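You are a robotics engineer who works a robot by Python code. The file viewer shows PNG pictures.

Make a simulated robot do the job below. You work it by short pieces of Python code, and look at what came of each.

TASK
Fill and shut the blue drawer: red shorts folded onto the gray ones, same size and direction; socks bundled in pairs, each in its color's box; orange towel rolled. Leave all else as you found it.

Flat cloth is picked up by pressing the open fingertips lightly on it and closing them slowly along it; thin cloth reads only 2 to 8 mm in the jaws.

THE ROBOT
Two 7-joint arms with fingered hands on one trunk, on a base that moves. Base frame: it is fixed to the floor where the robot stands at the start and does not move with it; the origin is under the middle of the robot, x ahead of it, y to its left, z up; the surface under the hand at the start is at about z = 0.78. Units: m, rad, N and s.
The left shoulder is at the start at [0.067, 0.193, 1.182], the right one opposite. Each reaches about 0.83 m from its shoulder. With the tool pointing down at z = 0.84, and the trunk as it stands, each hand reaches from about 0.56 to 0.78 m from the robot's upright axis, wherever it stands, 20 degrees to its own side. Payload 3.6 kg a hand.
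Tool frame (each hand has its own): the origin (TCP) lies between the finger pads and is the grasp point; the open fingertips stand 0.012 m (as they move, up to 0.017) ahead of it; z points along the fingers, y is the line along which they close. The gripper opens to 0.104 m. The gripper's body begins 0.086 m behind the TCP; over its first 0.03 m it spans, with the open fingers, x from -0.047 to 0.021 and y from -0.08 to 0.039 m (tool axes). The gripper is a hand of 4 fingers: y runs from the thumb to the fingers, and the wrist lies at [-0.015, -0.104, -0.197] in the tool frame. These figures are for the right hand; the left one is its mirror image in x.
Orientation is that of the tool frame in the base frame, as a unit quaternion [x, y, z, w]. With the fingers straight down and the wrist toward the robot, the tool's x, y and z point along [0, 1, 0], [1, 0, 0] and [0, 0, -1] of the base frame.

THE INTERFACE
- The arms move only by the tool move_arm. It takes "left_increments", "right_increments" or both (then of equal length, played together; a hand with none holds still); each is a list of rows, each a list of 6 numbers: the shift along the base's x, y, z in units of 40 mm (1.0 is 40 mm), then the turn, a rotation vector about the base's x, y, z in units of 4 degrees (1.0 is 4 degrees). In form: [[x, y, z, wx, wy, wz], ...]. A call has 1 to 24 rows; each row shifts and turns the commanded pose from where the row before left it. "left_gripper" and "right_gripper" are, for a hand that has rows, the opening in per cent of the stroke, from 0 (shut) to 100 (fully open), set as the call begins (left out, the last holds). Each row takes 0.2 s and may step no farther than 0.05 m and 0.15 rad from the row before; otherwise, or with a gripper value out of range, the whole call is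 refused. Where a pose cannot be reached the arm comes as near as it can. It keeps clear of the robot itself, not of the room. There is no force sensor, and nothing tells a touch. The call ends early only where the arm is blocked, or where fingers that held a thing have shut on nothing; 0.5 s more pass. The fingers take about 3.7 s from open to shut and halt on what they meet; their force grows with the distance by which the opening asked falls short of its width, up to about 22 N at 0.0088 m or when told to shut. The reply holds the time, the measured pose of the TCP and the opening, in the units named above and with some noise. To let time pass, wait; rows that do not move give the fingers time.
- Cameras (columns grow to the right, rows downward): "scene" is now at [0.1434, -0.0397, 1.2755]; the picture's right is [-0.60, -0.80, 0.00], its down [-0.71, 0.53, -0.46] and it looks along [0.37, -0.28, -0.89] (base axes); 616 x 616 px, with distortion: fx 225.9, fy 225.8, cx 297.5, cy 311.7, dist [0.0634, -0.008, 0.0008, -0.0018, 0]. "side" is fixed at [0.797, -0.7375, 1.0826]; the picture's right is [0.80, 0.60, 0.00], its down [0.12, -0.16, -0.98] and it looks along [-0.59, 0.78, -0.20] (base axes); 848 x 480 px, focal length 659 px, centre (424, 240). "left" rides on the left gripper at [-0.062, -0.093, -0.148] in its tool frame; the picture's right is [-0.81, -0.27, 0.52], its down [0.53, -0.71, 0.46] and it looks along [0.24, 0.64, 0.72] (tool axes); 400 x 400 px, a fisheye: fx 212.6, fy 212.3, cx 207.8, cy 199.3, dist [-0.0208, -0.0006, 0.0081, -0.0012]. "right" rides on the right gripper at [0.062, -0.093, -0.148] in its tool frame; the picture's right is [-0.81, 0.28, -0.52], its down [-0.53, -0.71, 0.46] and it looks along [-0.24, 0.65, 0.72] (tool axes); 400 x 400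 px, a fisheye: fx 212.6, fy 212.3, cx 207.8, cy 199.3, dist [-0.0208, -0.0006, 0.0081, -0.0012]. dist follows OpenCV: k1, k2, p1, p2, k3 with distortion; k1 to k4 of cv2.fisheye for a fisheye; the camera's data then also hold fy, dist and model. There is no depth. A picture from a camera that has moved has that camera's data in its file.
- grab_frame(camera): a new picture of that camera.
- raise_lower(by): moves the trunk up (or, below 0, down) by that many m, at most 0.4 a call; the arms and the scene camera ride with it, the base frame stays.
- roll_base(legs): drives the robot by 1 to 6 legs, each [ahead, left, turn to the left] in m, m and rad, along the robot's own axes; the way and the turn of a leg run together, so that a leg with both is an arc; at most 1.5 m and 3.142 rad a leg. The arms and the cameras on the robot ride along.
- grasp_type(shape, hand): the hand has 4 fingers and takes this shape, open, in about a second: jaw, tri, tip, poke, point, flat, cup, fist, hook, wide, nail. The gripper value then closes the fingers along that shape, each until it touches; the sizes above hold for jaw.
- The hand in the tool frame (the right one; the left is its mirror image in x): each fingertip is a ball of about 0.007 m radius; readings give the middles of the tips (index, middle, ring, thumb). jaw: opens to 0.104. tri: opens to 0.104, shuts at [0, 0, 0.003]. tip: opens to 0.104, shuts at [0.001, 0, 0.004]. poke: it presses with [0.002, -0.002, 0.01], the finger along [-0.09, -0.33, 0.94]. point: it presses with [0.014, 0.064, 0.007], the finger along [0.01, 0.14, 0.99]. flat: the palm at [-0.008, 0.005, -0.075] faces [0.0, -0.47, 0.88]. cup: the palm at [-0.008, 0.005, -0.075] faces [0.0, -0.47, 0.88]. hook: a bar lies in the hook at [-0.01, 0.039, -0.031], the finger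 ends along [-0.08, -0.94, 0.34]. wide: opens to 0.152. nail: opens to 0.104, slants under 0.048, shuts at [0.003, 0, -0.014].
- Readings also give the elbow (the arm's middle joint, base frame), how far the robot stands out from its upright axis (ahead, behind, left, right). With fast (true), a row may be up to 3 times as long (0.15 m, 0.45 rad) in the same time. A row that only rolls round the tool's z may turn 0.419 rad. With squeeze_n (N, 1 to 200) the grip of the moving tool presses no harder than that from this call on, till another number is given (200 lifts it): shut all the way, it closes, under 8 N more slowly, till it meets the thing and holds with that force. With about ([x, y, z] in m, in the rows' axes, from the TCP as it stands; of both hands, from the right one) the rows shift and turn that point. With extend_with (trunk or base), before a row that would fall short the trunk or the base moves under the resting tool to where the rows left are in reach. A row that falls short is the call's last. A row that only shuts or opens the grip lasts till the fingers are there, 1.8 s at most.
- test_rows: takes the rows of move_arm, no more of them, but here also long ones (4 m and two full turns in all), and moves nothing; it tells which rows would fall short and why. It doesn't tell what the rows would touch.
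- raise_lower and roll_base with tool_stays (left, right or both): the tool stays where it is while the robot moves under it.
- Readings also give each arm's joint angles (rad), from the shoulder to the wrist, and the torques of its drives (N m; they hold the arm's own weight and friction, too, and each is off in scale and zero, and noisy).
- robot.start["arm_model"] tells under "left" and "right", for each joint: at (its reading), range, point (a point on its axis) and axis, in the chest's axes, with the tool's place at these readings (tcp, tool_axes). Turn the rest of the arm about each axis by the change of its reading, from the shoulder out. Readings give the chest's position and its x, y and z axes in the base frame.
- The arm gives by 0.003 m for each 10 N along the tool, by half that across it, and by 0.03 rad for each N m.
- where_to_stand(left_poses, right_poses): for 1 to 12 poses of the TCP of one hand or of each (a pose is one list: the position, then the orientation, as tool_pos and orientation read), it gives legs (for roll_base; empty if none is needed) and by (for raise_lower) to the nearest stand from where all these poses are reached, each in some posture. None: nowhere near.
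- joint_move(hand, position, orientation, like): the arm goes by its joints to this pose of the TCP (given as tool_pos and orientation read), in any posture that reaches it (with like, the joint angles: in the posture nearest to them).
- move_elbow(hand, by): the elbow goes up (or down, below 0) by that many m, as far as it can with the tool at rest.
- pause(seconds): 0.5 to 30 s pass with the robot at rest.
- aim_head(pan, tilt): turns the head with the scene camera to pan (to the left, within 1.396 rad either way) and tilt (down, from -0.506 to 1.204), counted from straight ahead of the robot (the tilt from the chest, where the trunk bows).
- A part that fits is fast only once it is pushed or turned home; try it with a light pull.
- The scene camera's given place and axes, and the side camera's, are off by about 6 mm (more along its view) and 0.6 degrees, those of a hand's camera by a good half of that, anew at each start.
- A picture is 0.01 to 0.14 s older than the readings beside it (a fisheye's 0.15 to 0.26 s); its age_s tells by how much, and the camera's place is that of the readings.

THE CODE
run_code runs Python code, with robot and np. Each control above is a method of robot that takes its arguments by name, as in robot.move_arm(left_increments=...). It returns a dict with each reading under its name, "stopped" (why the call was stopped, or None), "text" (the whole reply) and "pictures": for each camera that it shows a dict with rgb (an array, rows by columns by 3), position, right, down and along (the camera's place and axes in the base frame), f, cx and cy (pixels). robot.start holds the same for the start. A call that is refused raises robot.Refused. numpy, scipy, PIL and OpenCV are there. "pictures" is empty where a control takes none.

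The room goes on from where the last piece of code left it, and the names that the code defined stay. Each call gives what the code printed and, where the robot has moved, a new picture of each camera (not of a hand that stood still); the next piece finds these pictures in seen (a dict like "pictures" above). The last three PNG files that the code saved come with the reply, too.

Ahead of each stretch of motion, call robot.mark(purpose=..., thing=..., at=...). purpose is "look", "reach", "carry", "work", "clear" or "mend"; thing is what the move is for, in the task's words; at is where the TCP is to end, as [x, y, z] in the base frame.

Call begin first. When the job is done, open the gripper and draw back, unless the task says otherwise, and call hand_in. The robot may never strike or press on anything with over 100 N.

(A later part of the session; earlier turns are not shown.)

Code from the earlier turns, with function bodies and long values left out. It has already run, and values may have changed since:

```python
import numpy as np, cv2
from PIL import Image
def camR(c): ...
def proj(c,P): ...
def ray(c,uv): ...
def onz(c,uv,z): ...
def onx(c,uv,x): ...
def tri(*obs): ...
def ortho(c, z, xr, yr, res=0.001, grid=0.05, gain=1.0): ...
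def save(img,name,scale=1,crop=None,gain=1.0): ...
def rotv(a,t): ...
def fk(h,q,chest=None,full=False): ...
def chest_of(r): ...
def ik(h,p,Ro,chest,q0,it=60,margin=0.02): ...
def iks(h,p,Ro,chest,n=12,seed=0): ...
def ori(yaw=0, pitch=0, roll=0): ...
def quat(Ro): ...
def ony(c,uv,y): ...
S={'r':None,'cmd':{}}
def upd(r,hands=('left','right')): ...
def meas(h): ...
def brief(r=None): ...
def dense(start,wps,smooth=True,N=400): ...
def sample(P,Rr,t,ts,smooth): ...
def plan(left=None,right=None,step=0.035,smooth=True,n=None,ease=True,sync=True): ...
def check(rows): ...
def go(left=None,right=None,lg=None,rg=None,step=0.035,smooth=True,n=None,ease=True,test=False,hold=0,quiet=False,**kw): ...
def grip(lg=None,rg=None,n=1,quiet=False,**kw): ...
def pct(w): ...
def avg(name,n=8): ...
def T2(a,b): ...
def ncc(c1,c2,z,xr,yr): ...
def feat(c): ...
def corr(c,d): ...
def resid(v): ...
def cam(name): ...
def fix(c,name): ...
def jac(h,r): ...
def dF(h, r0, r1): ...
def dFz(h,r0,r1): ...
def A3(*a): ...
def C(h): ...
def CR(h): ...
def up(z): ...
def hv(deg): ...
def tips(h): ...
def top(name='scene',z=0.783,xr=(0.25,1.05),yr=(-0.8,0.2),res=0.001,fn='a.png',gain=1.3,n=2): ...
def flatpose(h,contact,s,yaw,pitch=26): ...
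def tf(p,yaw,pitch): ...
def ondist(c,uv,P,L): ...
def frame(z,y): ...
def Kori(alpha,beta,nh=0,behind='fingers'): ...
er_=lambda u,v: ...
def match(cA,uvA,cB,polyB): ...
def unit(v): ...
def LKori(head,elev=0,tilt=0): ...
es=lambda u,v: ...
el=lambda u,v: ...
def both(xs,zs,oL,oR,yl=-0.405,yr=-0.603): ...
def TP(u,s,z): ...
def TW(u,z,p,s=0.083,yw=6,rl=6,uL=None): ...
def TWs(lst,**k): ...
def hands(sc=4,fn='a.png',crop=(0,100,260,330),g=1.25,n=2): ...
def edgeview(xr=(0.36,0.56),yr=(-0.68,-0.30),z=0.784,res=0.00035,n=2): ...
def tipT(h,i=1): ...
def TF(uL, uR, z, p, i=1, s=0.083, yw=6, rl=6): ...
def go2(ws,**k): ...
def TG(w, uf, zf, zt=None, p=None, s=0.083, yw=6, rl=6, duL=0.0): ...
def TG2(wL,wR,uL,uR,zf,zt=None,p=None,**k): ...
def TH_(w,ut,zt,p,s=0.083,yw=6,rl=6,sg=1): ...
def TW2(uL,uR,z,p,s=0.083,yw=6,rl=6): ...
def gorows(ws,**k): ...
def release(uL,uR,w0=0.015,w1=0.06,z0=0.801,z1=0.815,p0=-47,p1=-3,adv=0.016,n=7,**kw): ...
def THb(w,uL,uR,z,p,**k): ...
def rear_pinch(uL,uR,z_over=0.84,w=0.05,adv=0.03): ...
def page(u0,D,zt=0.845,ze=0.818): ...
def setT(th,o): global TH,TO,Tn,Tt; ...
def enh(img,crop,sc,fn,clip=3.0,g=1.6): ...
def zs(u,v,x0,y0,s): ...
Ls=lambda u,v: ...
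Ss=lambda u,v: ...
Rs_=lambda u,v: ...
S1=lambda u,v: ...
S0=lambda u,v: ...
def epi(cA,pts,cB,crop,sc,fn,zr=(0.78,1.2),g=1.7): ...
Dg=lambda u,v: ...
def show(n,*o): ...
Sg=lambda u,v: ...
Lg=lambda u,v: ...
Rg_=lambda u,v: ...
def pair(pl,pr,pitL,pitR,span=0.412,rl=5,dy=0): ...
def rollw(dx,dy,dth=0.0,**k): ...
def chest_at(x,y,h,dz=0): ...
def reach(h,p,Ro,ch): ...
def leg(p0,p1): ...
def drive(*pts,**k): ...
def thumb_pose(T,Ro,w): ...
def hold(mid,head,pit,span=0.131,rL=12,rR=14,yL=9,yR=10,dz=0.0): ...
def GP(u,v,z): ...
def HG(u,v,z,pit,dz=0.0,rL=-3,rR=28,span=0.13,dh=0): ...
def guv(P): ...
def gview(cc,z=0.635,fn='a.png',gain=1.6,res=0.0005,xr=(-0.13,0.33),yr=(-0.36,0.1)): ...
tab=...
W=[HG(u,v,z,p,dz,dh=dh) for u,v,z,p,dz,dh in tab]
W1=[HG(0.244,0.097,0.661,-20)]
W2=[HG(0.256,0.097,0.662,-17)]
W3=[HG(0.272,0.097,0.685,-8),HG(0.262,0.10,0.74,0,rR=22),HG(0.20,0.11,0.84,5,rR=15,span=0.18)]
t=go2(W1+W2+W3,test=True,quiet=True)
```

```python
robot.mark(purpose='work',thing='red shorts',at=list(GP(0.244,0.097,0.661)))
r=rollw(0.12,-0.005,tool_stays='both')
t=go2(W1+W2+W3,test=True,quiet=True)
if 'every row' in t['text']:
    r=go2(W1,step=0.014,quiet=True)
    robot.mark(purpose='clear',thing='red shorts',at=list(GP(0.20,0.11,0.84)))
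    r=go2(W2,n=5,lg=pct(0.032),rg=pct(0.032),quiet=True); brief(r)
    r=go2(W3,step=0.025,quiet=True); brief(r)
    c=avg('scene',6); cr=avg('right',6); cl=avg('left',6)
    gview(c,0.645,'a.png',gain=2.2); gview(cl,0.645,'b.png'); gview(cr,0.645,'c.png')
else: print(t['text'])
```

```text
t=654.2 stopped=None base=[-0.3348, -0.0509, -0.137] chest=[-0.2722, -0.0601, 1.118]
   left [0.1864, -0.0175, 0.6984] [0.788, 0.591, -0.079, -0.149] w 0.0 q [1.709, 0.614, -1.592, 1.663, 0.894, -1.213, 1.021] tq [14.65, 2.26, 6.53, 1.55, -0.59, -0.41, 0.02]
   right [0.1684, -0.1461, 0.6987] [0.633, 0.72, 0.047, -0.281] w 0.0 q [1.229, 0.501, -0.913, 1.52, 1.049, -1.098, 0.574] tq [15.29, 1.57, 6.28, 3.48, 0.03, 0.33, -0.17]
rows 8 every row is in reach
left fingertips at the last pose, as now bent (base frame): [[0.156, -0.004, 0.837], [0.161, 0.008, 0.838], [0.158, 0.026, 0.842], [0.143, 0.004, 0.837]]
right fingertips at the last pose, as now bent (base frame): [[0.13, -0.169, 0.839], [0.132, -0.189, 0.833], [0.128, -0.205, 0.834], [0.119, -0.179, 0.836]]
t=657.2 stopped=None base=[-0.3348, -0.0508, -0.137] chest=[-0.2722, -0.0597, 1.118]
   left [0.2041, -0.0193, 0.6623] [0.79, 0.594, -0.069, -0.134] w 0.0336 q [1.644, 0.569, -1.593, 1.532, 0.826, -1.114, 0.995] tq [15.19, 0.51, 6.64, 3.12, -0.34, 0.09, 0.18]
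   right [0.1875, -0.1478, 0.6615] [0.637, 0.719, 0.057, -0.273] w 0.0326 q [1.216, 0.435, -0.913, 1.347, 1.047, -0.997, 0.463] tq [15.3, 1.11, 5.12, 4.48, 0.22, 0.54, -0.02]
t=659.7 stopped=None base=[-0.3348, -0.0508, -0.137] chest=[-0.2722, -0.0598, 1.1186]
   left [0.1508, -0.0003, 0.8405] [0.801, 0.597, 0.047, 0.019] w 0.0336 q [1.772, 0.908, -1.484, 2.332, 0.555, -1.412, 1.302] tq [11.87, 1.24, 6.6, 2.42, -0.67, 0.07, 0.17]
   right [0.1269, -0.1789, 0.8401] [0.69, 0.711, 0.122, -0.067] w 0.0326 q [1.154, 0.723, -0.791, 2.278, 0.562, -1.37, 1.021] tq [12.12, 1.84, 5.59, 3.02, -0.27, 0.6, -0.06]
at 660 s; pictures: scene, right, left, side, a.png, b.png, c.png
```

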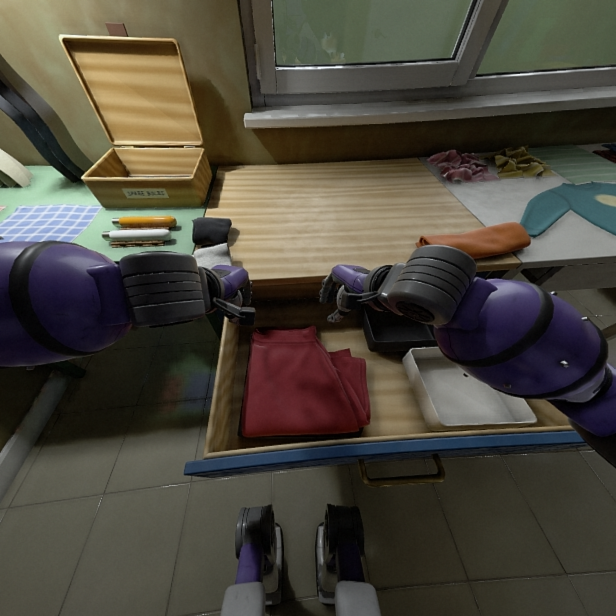

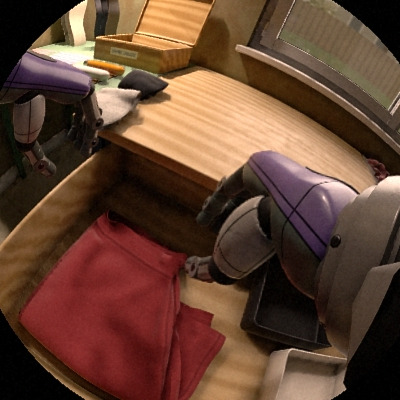

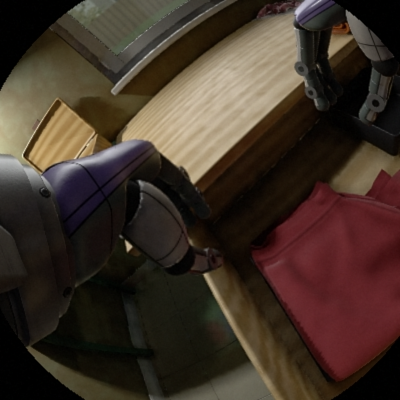

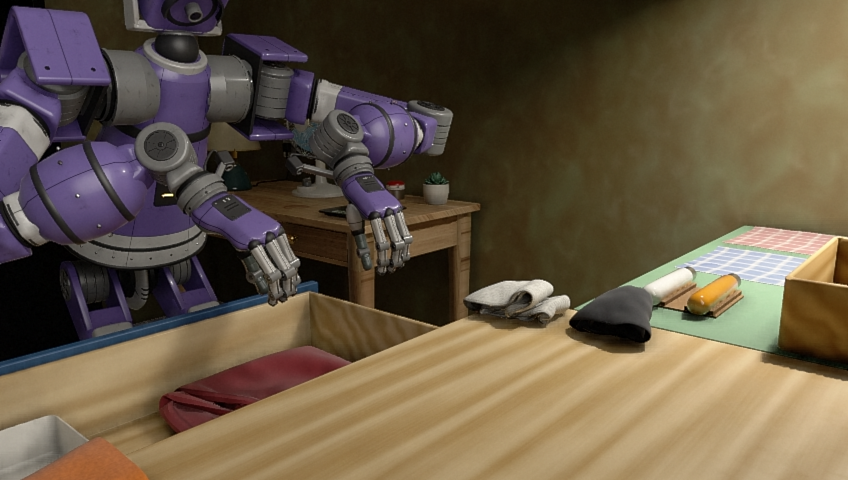

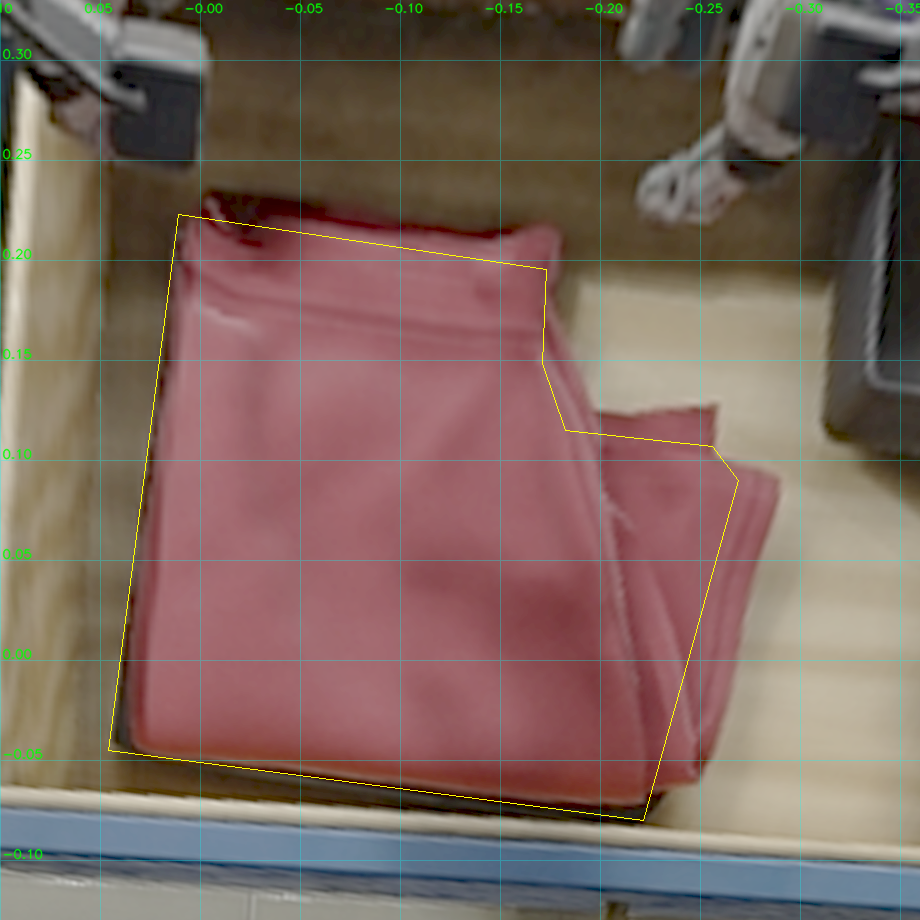

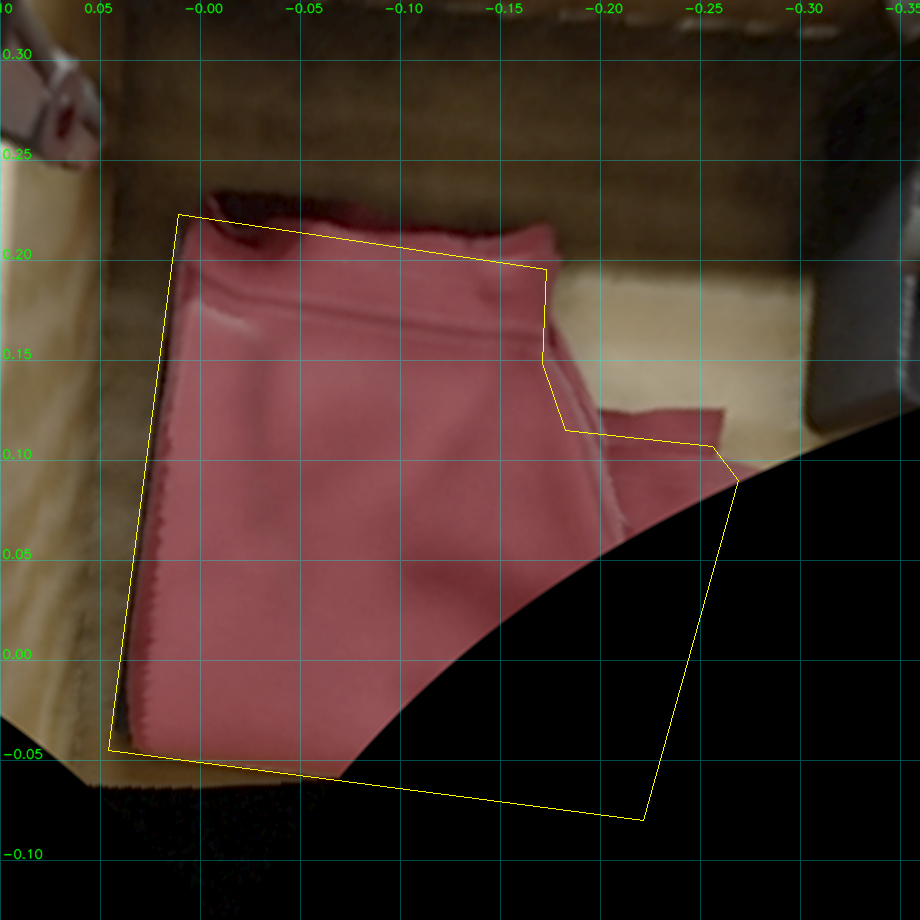

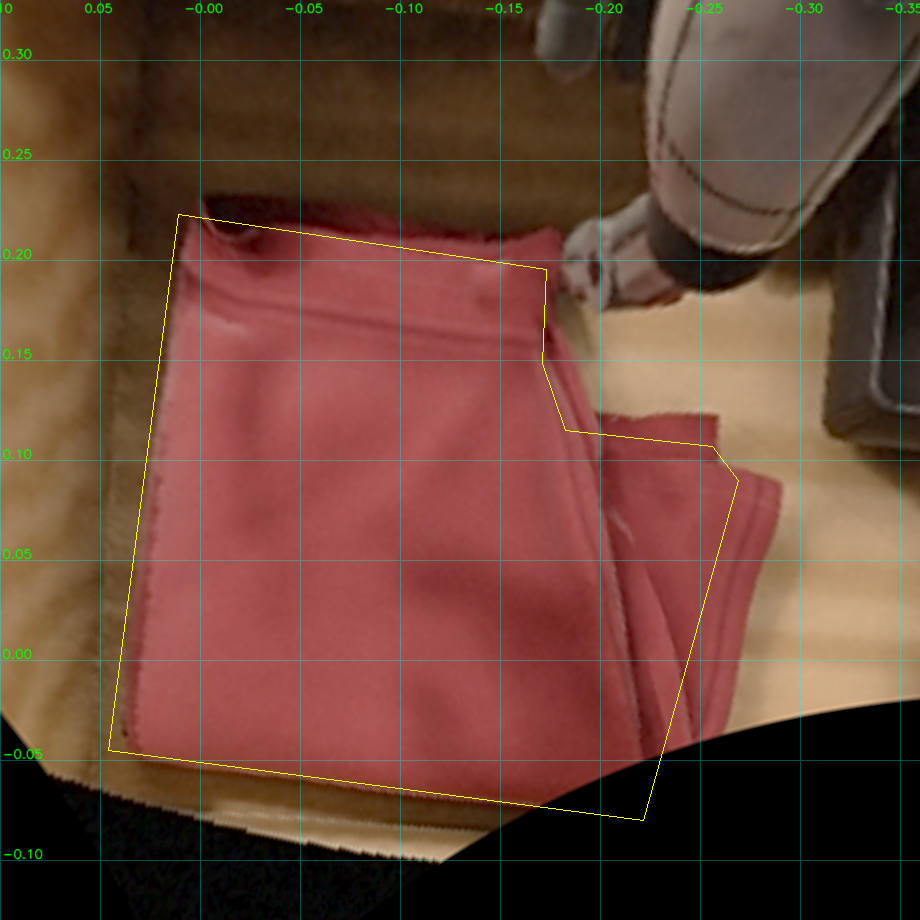

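```python
c=avg('scene',10); s=avg('side',6); cr=avg('right',8)
save(s['rgb'],'a.png',scale=5,crop=(450,255,670,360),gain=1.2)
enh(c,(175,200,265,290),10,'b.png',clip=2,g=1.4)
enh(cr,(70,55,190,145),9,'c.png',clip=2,g=1.4)
```

```text
at 660 s; pictures: a.png, b.png, c.png
```

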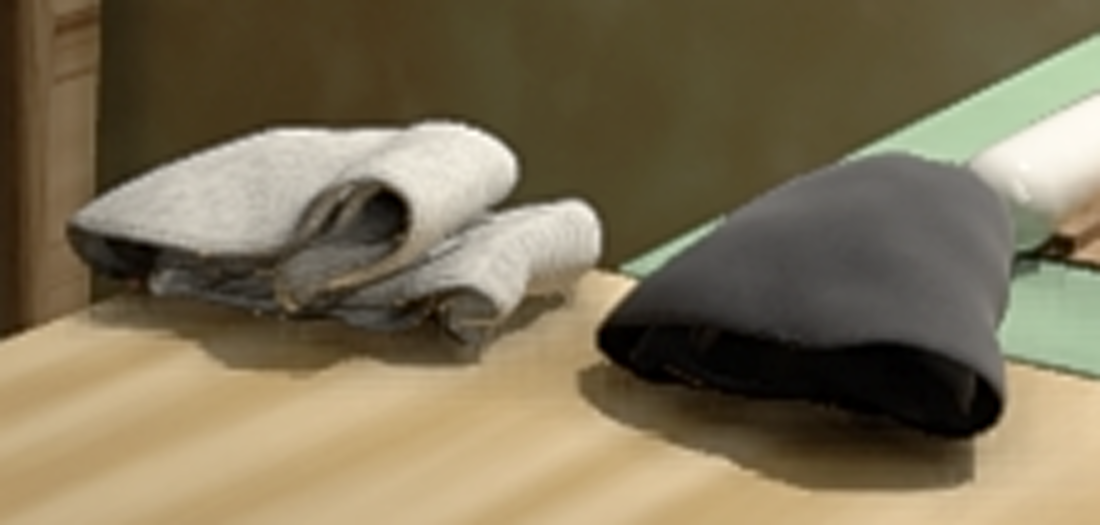

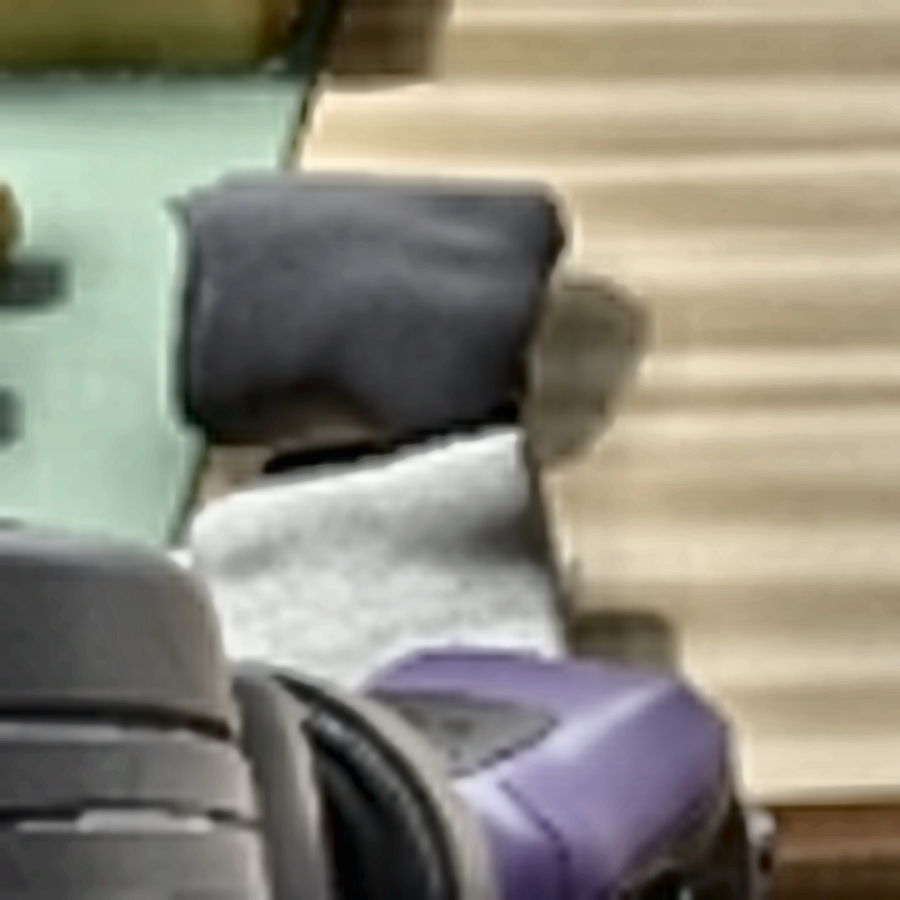

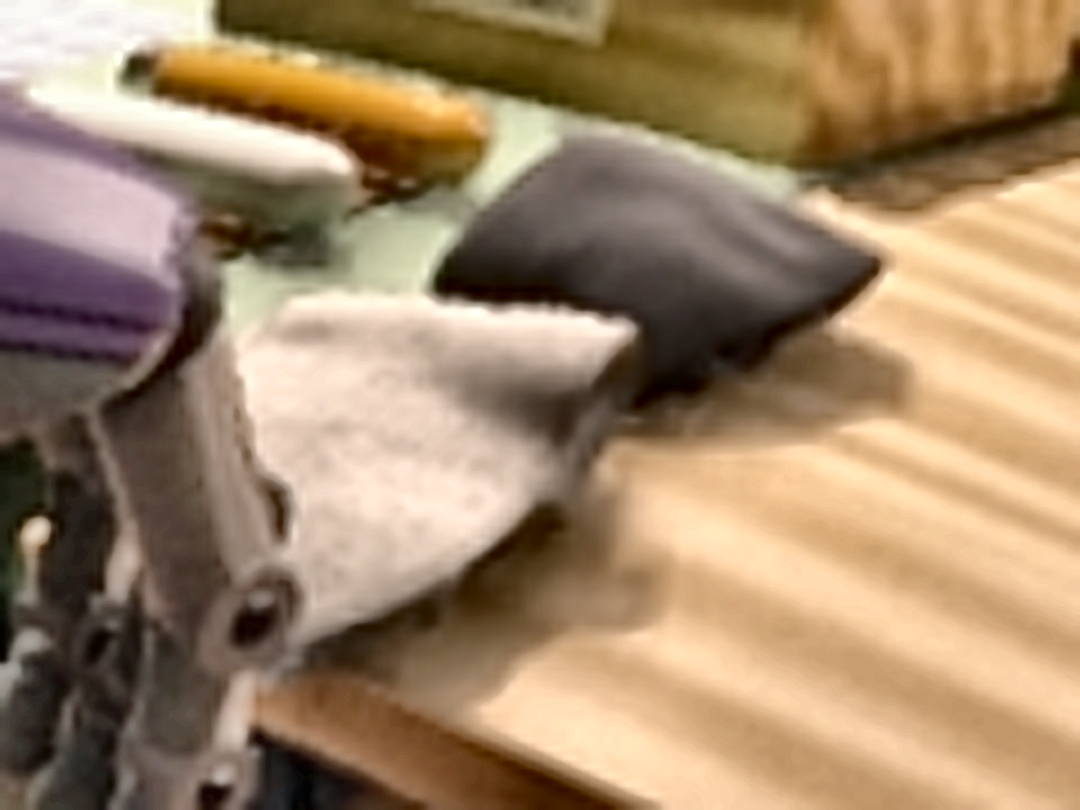

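```python
for (bx,by,bh) in [(-0.275,0.02,-7.8),(-0.275,0.06,-7.8),(-0.275,0.03,0),(-0.28,0.0,3)]:
    ch=chest_at(bx,by,np.radians(bh))
    print(bx,by,bh)
    for h,p,Ro in [('right',(0.35,0.085,0.785),ori(0,0)),('right',(0.35,0.085,0.785),ori(10,0)),('right',(0.33,0.085,0.90),ori(5,5)),('left',(0.497,0.095,0.785),ori(-3,0)),('left',(0.48,0.095,0.90),ori(-3,5))]:
        a=reach(h,p,Ro,ch); print('   ',h,p,a[0],a[2],a[1])
print(S['r']['stands out'])
gv=ortho(c,0.815,(0.22,0.65),(-0.05,0.3),0.0005,grid=0.05,gain=1.4); Image.fromarray(gv).save('a.png')
gv=ortho(cr,0.815,(0.22,0.65),(-0.05,0.3),0.0005,grid=0.05,gain=1.2); Image.fromarray(gv).save('b.png')
```

```text
-0.275 0.02 -7.8
    right (0.35, 0.085, 0.785) 0.0 0.24 [ 1.57 -0.16 -1.1   1.07  0.3  -1.32  0.92]
    right (0.35, 0.085, 0.785) 0.0 0.29 [ 1.58 -0.12 -1.11  1.11  0.4  -1.24  0.75]
    right (0.33, 0.085, 0.9) 0.0 0.32 [ 1.69 -0.08 -1.06  1.41  0.39 -1.54  0.9 ]
    left (0.497, 0.095, 0.785) 0.0001 0.68 [ 1.86  0.33 -1.42  0.71  0.99 -0.86  0.63]
    left (0.48, 0.095, 0.9) 0.0002 0.92 [ 1.99  0.52 -1.37  1.15  0.9  -1.09  0.81]
-0.275 0.06 -7.8
    right (0.35, 0.085, 0.785) 0.0001 0.35 [ 1.55 -0.05 -1.08  1.2   0.33 -1.34  0.89]
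    right (0.35, 0.085, 0.785) 0.0 0.4 [ 1.55 -0.   -1.08  1.22  0.43 -1.26  0.72]
    right (0.33, 0.085, 0.9) 0.0001 0.43 [ 1.67  0.03 -1.03  1.51  0.42 -1.55  0.87]
    left (0.497, 0.095, 0.785) 0.0 0.58 [ 1.87  0.21 -1.41  0.61  0.96 -0.87  0.64]
    left (0.48, 0.095, 0.9) 0.0 0.82 [ 2.    0.42 -1.37  1.09  0.87 -1.11  0.84]
-0.275 0.03 0
    right (0.35, 0.085, 0.785) 0.0 0.46 [ 1.52  0.06 -1.04  1.29  0.3  -1.41  0.97]
    right (0.35, 0.085, 0.785) 0.0 0.51 [ 1.52  0.11 -1.05  1.32  0.4  -1.32  0.8 ]
    right (0.33, 0.085, 0.9) 0.0 0.39 [ 1.65  0.13 -1.    1.59  0.4  -1.62  0.94]
    left (0.497, 0.095, 0.785) 0.0077 0.08 [ 1.91 -0.12 -1.41  0.12  1.18 -0.73  0.28]
    left (0.48, 0.095, 0.9) 0.0002 0.64 [ 2.01  0.24 -1.37  0.91  0.92 -1.04  0.71]
-0.28 0.0 3
    right (0.35, 0.085, 0.785) 0.0 0.44 [ 1.53  0.04 -1.03  1.24  0.28 -1.42  1.  ]
    right (0.35, 0.085, 0.785) 0.0 0.49 [ 1.53  0.09 -1.04  1.28  0.38 -1.33  0.84]
    right (0.33, 0.085, 0.9) 0.0001 0.38 [ 1.66  0.11 -1.    1.54  0.37 -1.63  0.96]
    left (0.497, 0.095, 0.785) 0.0243 0.02 [ 1.91 -0.15 -1.56  0.05  1.41 -0.71  0.17]
    left (0.48, 0.095, 0.9) 0.0 0.59 [ 2.02  0.19 -1.37  0.8   0.97 -0.99  0.6 ]
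[0.54, 0.28, 0.48, 0.46]
at 660 s; pictures: a.png, b.png
```

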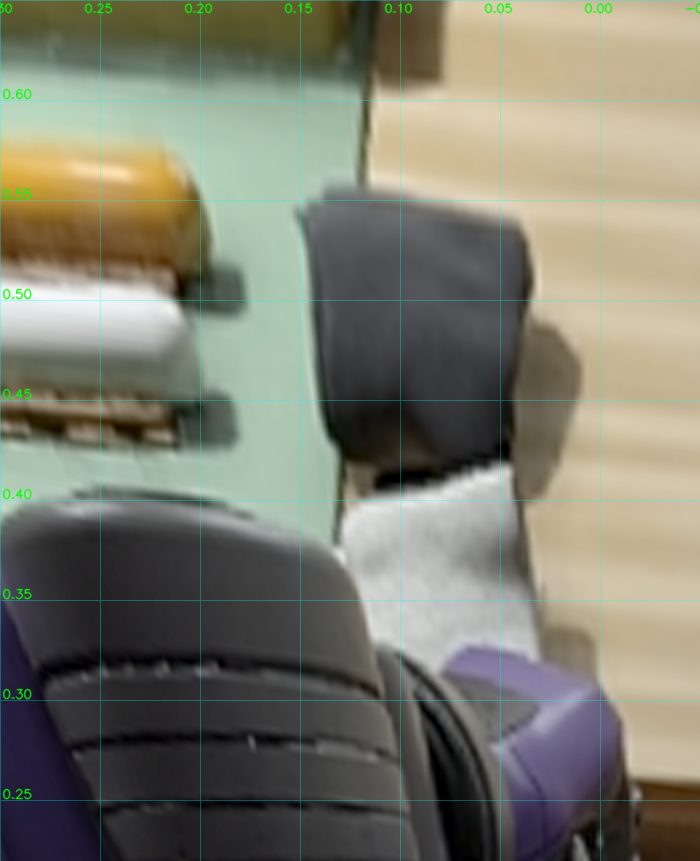

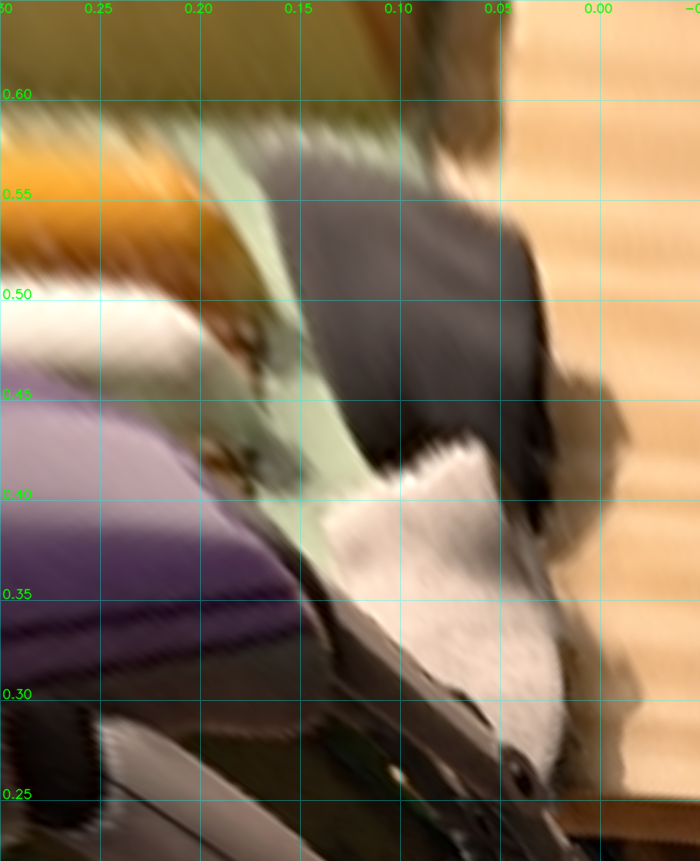

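```python
robot.mark(purpose='reach',thing='white socks',at=[0.33,0.07,0.90])
r=drive((-0.278,0.03))
W=[[(A3(0.25,0.19,0.90),ori(-12,6,0)),(A3(0.23,-0.04,0.89),ori(3,6,8))],[(A3(0.33,0.29,0.93),ori(-15,5,-5)),(A3(0.33,0.07,0.90),ori(5,0,0))]]
t=go2(W,test=True,quiet=True)
if 'every row' in t['text']:
    r=go2(W,lg=100,rg=100,step=0.035,quiet=True); brief(r)
    c=avg('scene',6); cr=avg('right',8); cl=avg('left',8)
    enh(cr,(90,180,270,360),5.5,'a.png',clip=2,g=1.2)
    enh(cl,(200,100,400,300),5,'b.png',clip=2,g=1.3)
else: print(t['text'])
```

```text
t=661.4 stopped=None base=[-0.2789, 0.0296, -0.137] chest=[-0.2158, 0.0206, 1.1186]
   left [0.2066, 0.0803, 0.8397] [0.801, 0.597, 0.047, 0.019] w 0.0336 q [1.77, 0.908, -1.484, 2.334, 0.555, -1.412, 1.302] tq [11.34, 1.17, 6.56, 2.61, -0.76, 0.17, 0.16]
   right [0.1835, -0.098, 0.8393] [0.689, 0.711, 0.12, -0.065] w 0.0326 q [1.157, 0.719, -0.796, 2.276, 0.559, -1.375, 1.019] tq [11.3, 1.96, 5.62, 3.27, -0.34, 0.61, 0.0]
rows 9 every row is in reach
left fingertips at the last pose, as now bent (base frame): [[0.352, 0.278, 0.929], [0.355, 0.294, 0.927], [0.36, 0.31, 0.93], [0.306, 0.296, 0.925]]
right fingertips at the last pose, as now bent (base frame): [[0.353, 0.077, 0.896], [0.354, 0.061, 0.897], [0.355, 0.044, 0.901], [0.306, 0.067, 0.898]]
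t=663.6 stopped=None base=[-0.2787, 0.0298, -0.137] chest=[-0.2159, 0.0207, 1.1183]
   left [0.3305, 0.2898, 0.9307] [0.79, 0.61, -0.011, 0.061] w 0.1008 q [1.925, 1.332, -1.299, 1.796, 1.346, -0.937, 0.426] tq [10.9, 2.97, 8.38, 1.06, -0.28, 0.59, 0.19]
   right [0.3291, 0.0698, 0.9001] [0.676, 0.737, -0.003, 0.0] w 0.1034 q [1.745, -0.033, -1.061, 1.361, 0.529, -1.557, 0.864] tq [18.13, -1.43, 6.17, 3.23, -0.5, 0.57, 0.06]
at 664 s; pictures: scene, right, left, side, a.png, b.png
```

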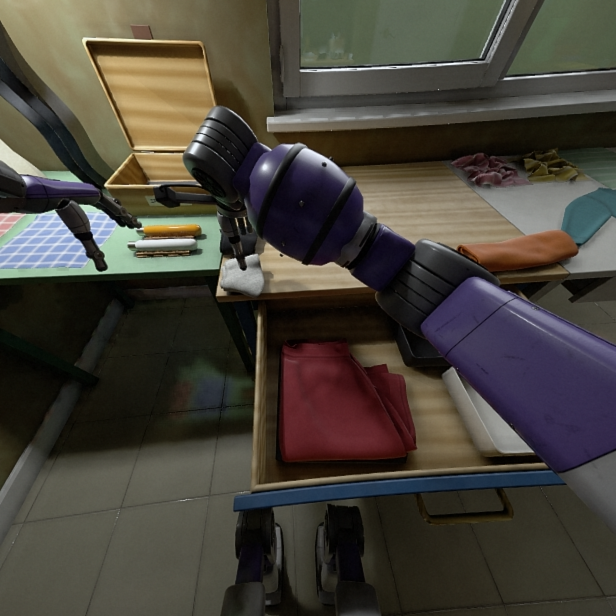

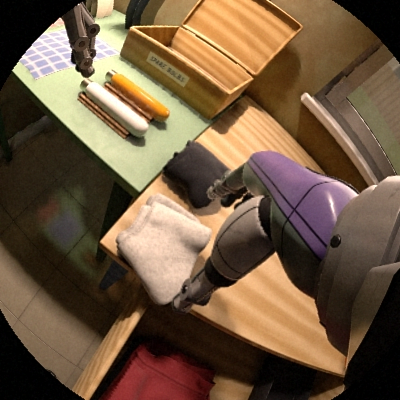

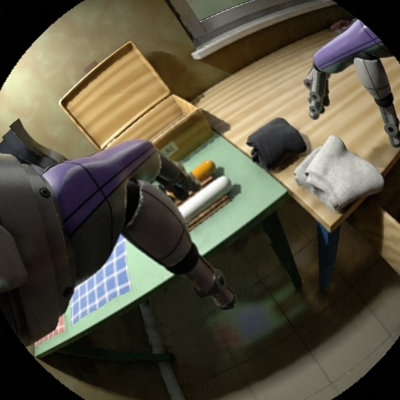

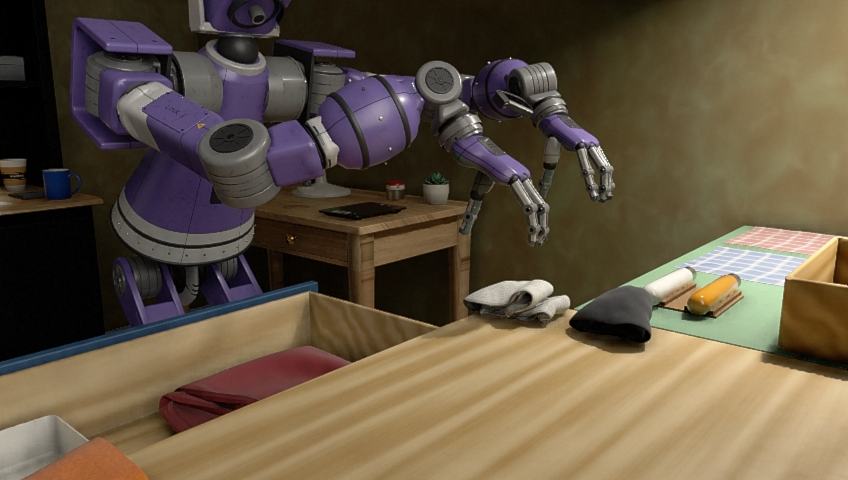

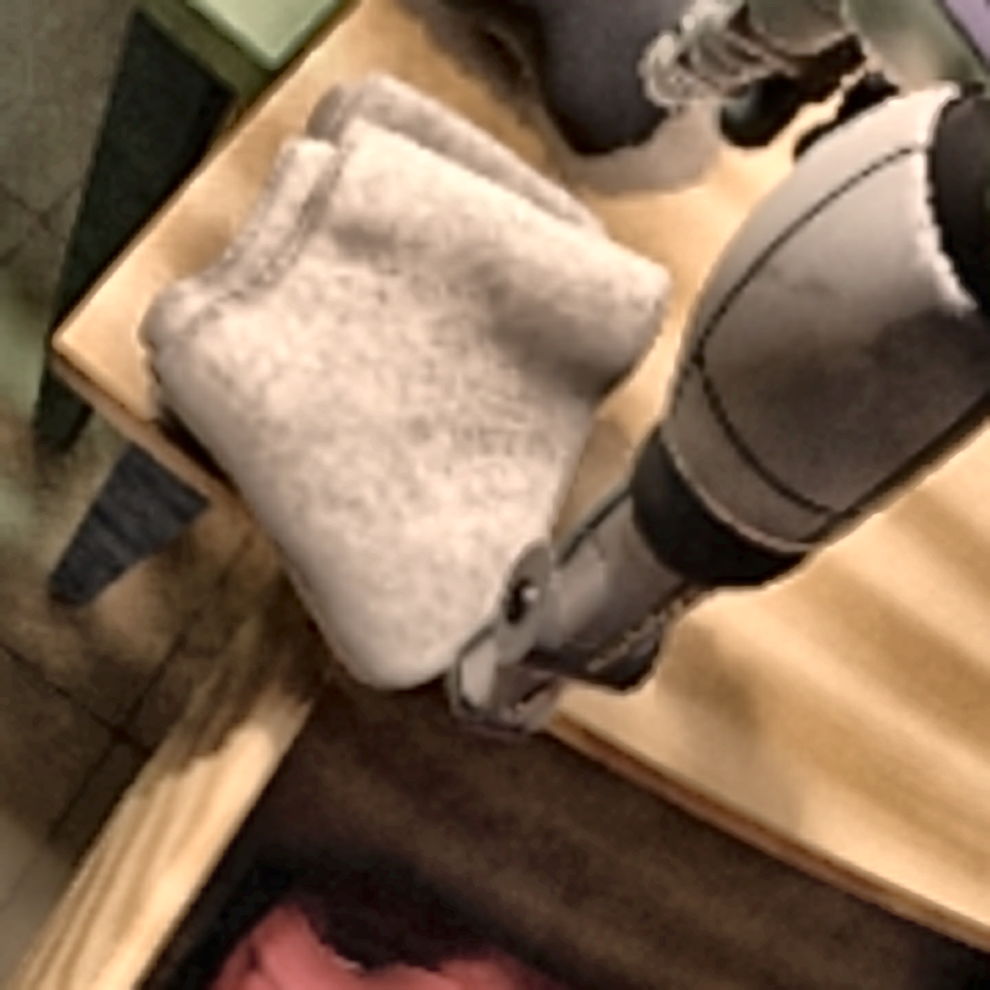

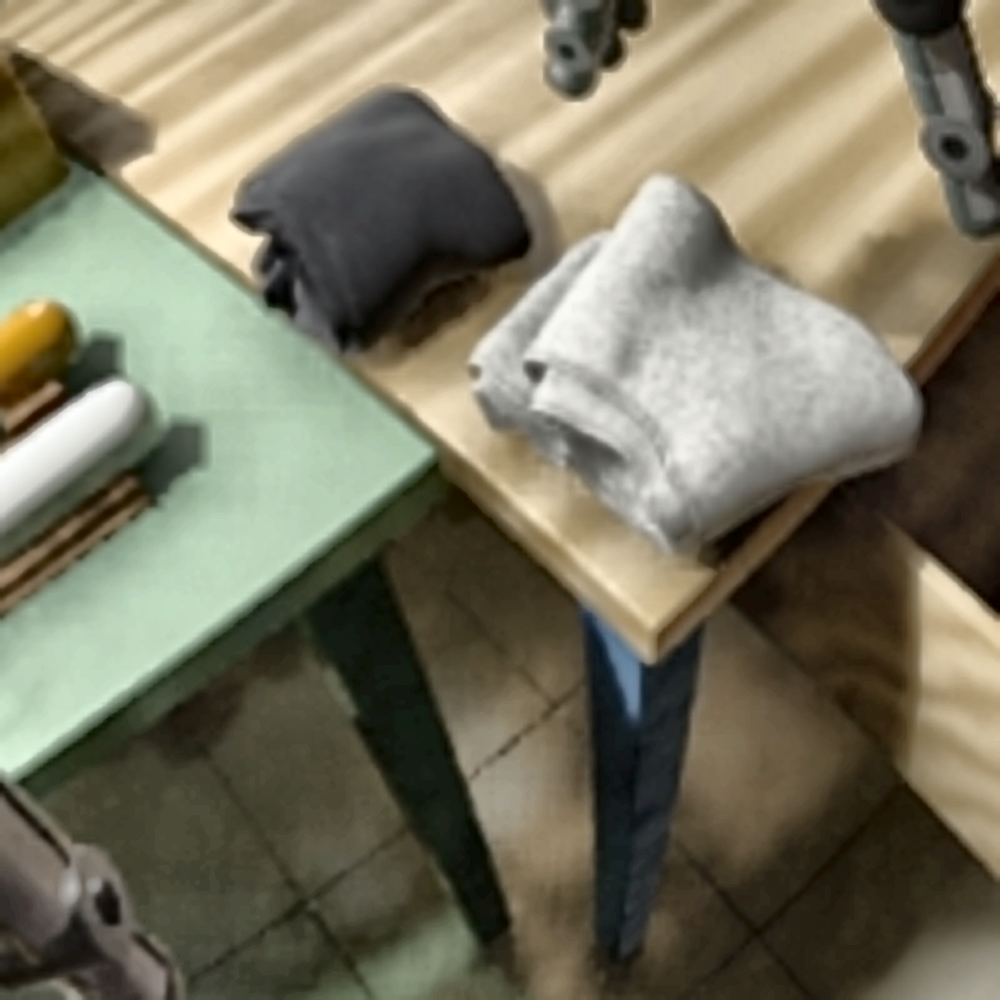

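```python
gv=ortho(cr,0.808,(0.22,0.62),(-0.03,0.22),0.0004,grid=0.05,gain=1.0); Image.fromarray(gv).save('a.png')
gv=ortho(cl,0.808,(0.22,0.62),(-0.03,0.22),0.0004,grid=0.05,gain=1.2); Image.fromarray(gv).save('b.png')
for nm,a,b in [('loop R',(90+662/5.5,180+285/5.5),(200+662/5,100+182/5)),('loop L',(90+352/5.5,180+125/5.5),(200+527/5,100+360/5)),('front L',(90+148/5.5,180+335/5.5),(200+672/5,100+545/5)),('tail L',(90+372/5.5,180+78/5.5),(200+472/5,100+365/5)),('front R',(90+385/5.5,180+682/5.5),(200+915/5,100+425/5))]:
    print(nm,tri((cr,a),(cl,b)))
```

```text
loop R (array([0.3906, 0.0419, 0.8305]), [0.0004, 0.0004])
loop L (array([0.3846, 0.1252, 0.8189]), [0.0002, 0.0002])
front L (array([0.3183, 0.1362, 0.7958]), [0.0013, 0.0013])
tail L (array([0.4109, 0.1282, 0.8015]), [0.0003, 0.0003])
front R (array([0.2797, 0.0503, 0.7964]), [0.0002, 0.0002])
at 664 s; pictures: a.png, b.png
```

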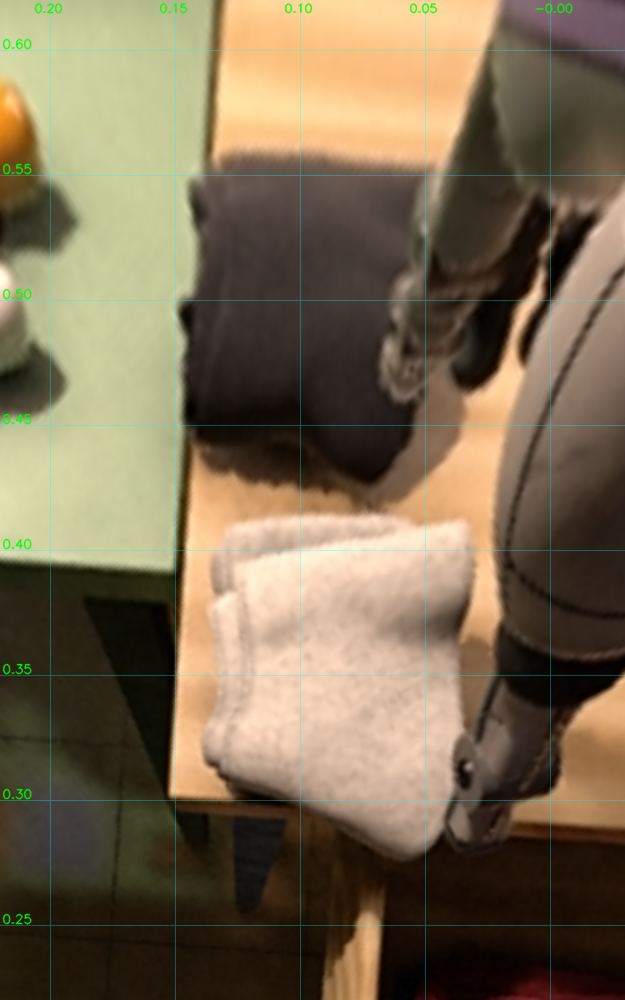

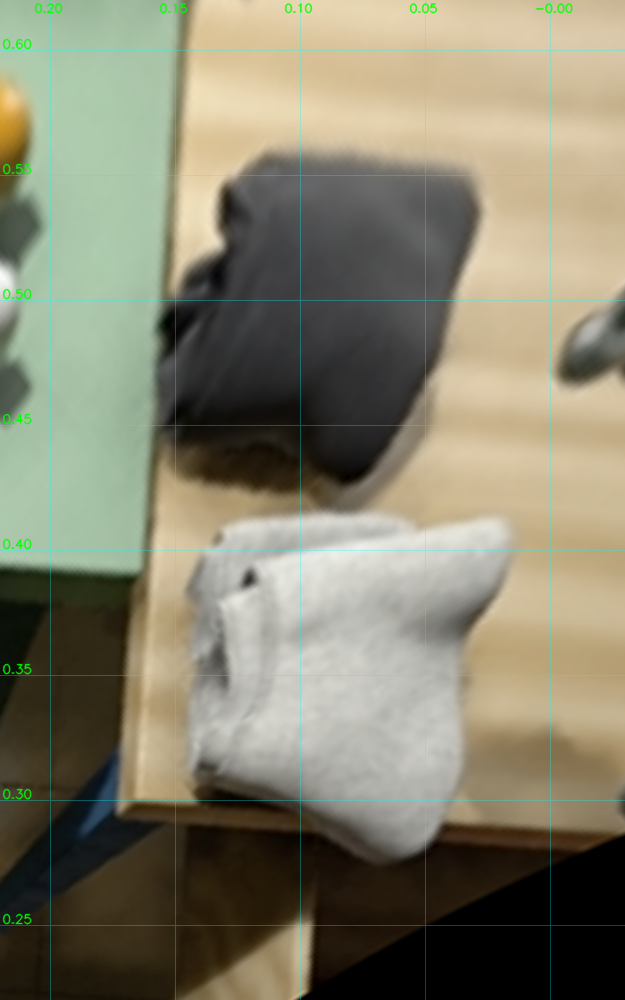

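```python
def pw(w): return float(np.clip(100*w/0.152,0,100))
robot.mark(purpose='reach',thing='white socks',at=[0.352,0.088,0.79])
r=robot.grasp_type(shape='wide',hand='right'); S['r']=r
print(r['right_width'],r['right_fingertips'])
r=go(right=[(A3(0.349,0.09,0.845),ori(-2,0,0))],rg=pw(0.132),n=4,quiet=True); brief(r)
print(r['right_fingertips']); print(tips('right') if True else '')
cr=avg('right',4); cl=avg('left',4); s=avg('side',3)
enh(cl,(200,60,400,260),5,'b.png',clip=2,g=1.3)
save(s['rgb'],'a.png',scale=4,crop=(430,190,680,360),gain=1.2)
```

```text
0.1501 [[0.0061, 0.0817, -0.0132], [-0.0105, 0.0815, -0.0118], [-0.0266, 0.0805, -0.0139], [0.0023, -0.0834, -0.0135]]
t=665.8 stopped=None base=[-0.2787, 0.0298, -0.137] chest=[-0.2158, 0.0206, 1.118]
   left [0.3302, 0.2897, 0.9306] [0.79, 0.61, -0.01, 0.062] w 0.1008 q [1.925, 1.333, -1.299, 1.799, 1.342, -0.939, 0.431] tq [10.83, 2.72, 8.2, 0.92, -0.19, 0.71, 0.19]
   right [0.349, 0.0901, 0.8457] [0.718, 0.696, -0.001, 0.002] w 0.1328 q [1.81, -0.103, -1.295, 1.141, 0.578, -1.388, 1.079] tq [18.1, -1.05, 6.12, 2.6, -0.54, 0.38, 0.05]
[[0.0062, 0.0721, -0.007], [-0.0111, 0.0729, -0.0049], [-0.0273, 0.0739, -0.0089], [0.0003, -0.0735, -0.0061]]
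[[0.4212 0.0941 0.8528]
 [0.4215 0.0768 0.8508]
 [0.422  0.0606 0.8548]
 [0.2755 0.0927 0.8517]]
at 666 s; pictures: scene, right, side, b.png, a.png
```

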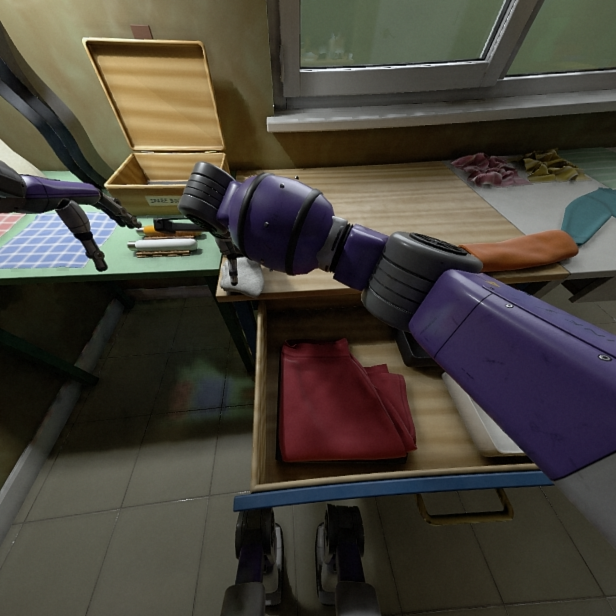

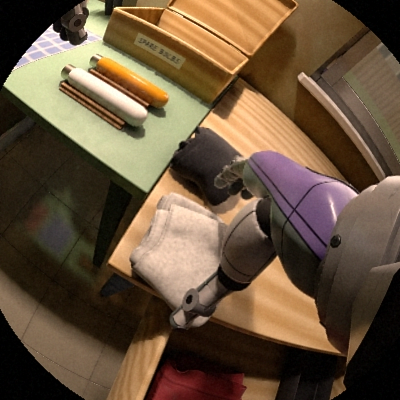

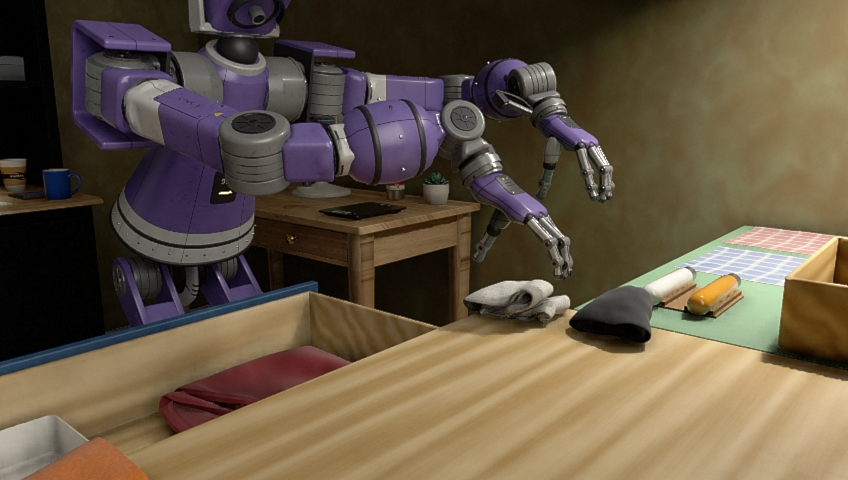

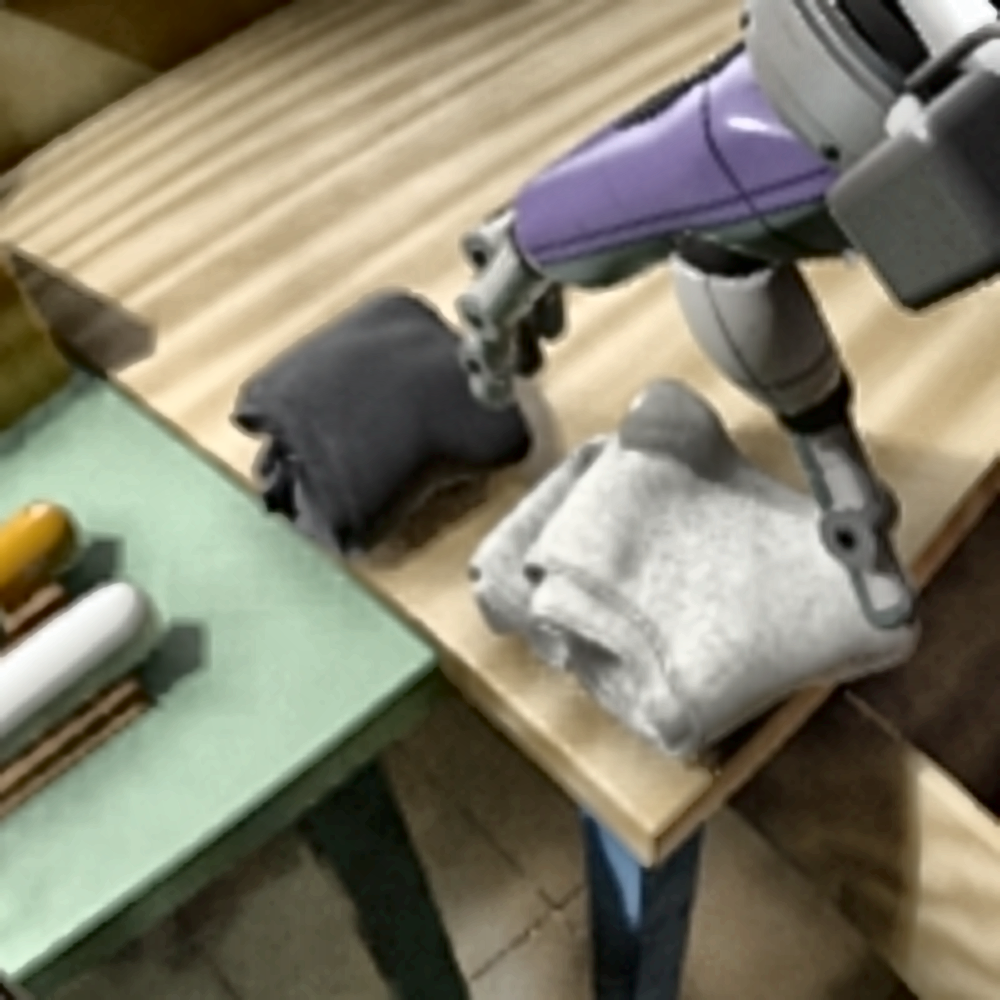

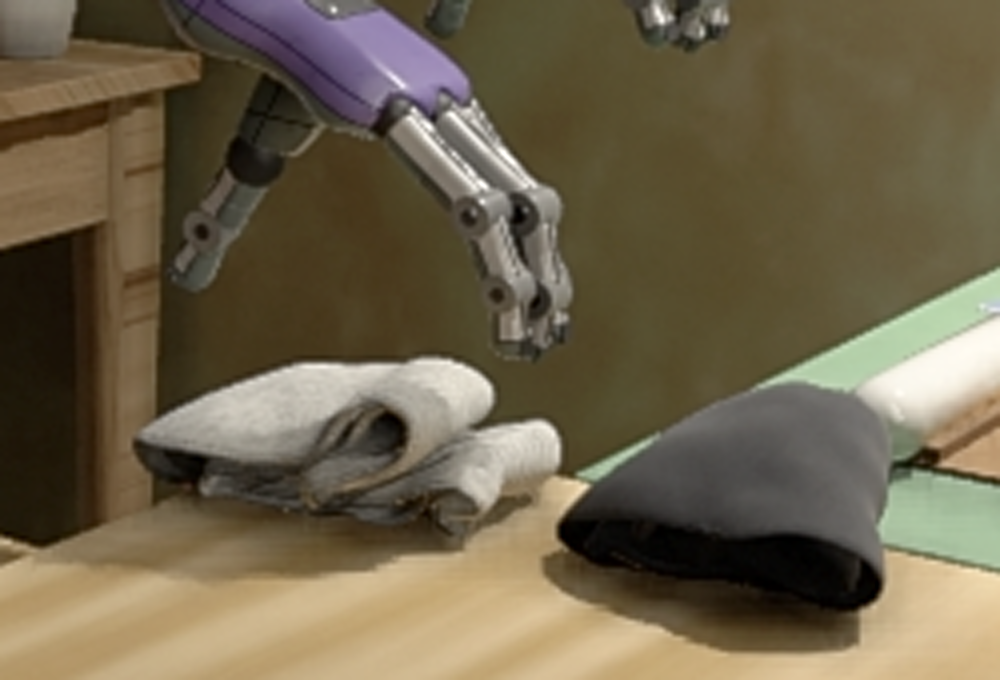

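```python
Rw=ori(-2,0,0)
r=go(right=[(A3(0.352,0.091,0.7885),Rw)],step=0.02,quiet=True)
robot.mark(purpose='work',thing='white socks',at=[0.352,0.091,0.7945])
r=robot.move_arm(right_increments=[[0,0,0.003/0.04,0,0,0],[0,0,0.003/0.04,0,0,0],[0,0,0,0,0,0]],right_gripper=pw(0.034),squeeze_n=6); S['r']=r; S['cmd']['right']=(A3(0.352,0.091,0.7945),Rw)
print(r['right_width'])
for i in range(3):
    if r['right_width']>0.04:
        w0=r['right_width']; r=robot.move_arm(right_increments=[[0]*6]*5); S['r']=r; print(r['right_width'])
        if w0-r['right_width']<0.002: break
brief(r); print(tips('right'))
cr=avg('right',4); cl=avg('left',4); s=avg('side',3)
enh(cl,(220,100,400,280),5,'b.png',clip=2,g=1.3)
save(s['rgb'],'a.png',scale=4,crop=(430,190,680,360),gain=1.2)
```

```text
0.0768
0.0288
t=669.6 stopped=None base=[-0.2787, 0.0298, -0.137] chest=[-0.2159, 0.0207, 1.1188]
   left [0.3302, 0.2898, 0.9305] [0.79, 0.61, -0.01, 0.062] w 0.1008 q [1.923, 1.332, -1.3, 1.799, 1.34, -0.935, 0.431] tq [11.05, 2.45, 7.95, 1.32, -0.22, 0.65, 0.2]
   right [0.3518, 0.0911, 0.7949] [0.718, 0.696, 0.0, 0.002] w 0.0288 q [1.805, -0.112, -1.461, 1.054, 0.628, -1.237, 1.159] tq [18.99, -1.62, 6.0, 1.97, -0.5, 0.32, 0.02]
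[[0.371  0.0962 0.7921]
 [0.3733 0.079  0.7911]
 [0.3695 0.0627 0.7951]
 [0.3314 0.0914 0.7914]]
at 670 s; pictures: scene, right, side, b.png, a.png
```

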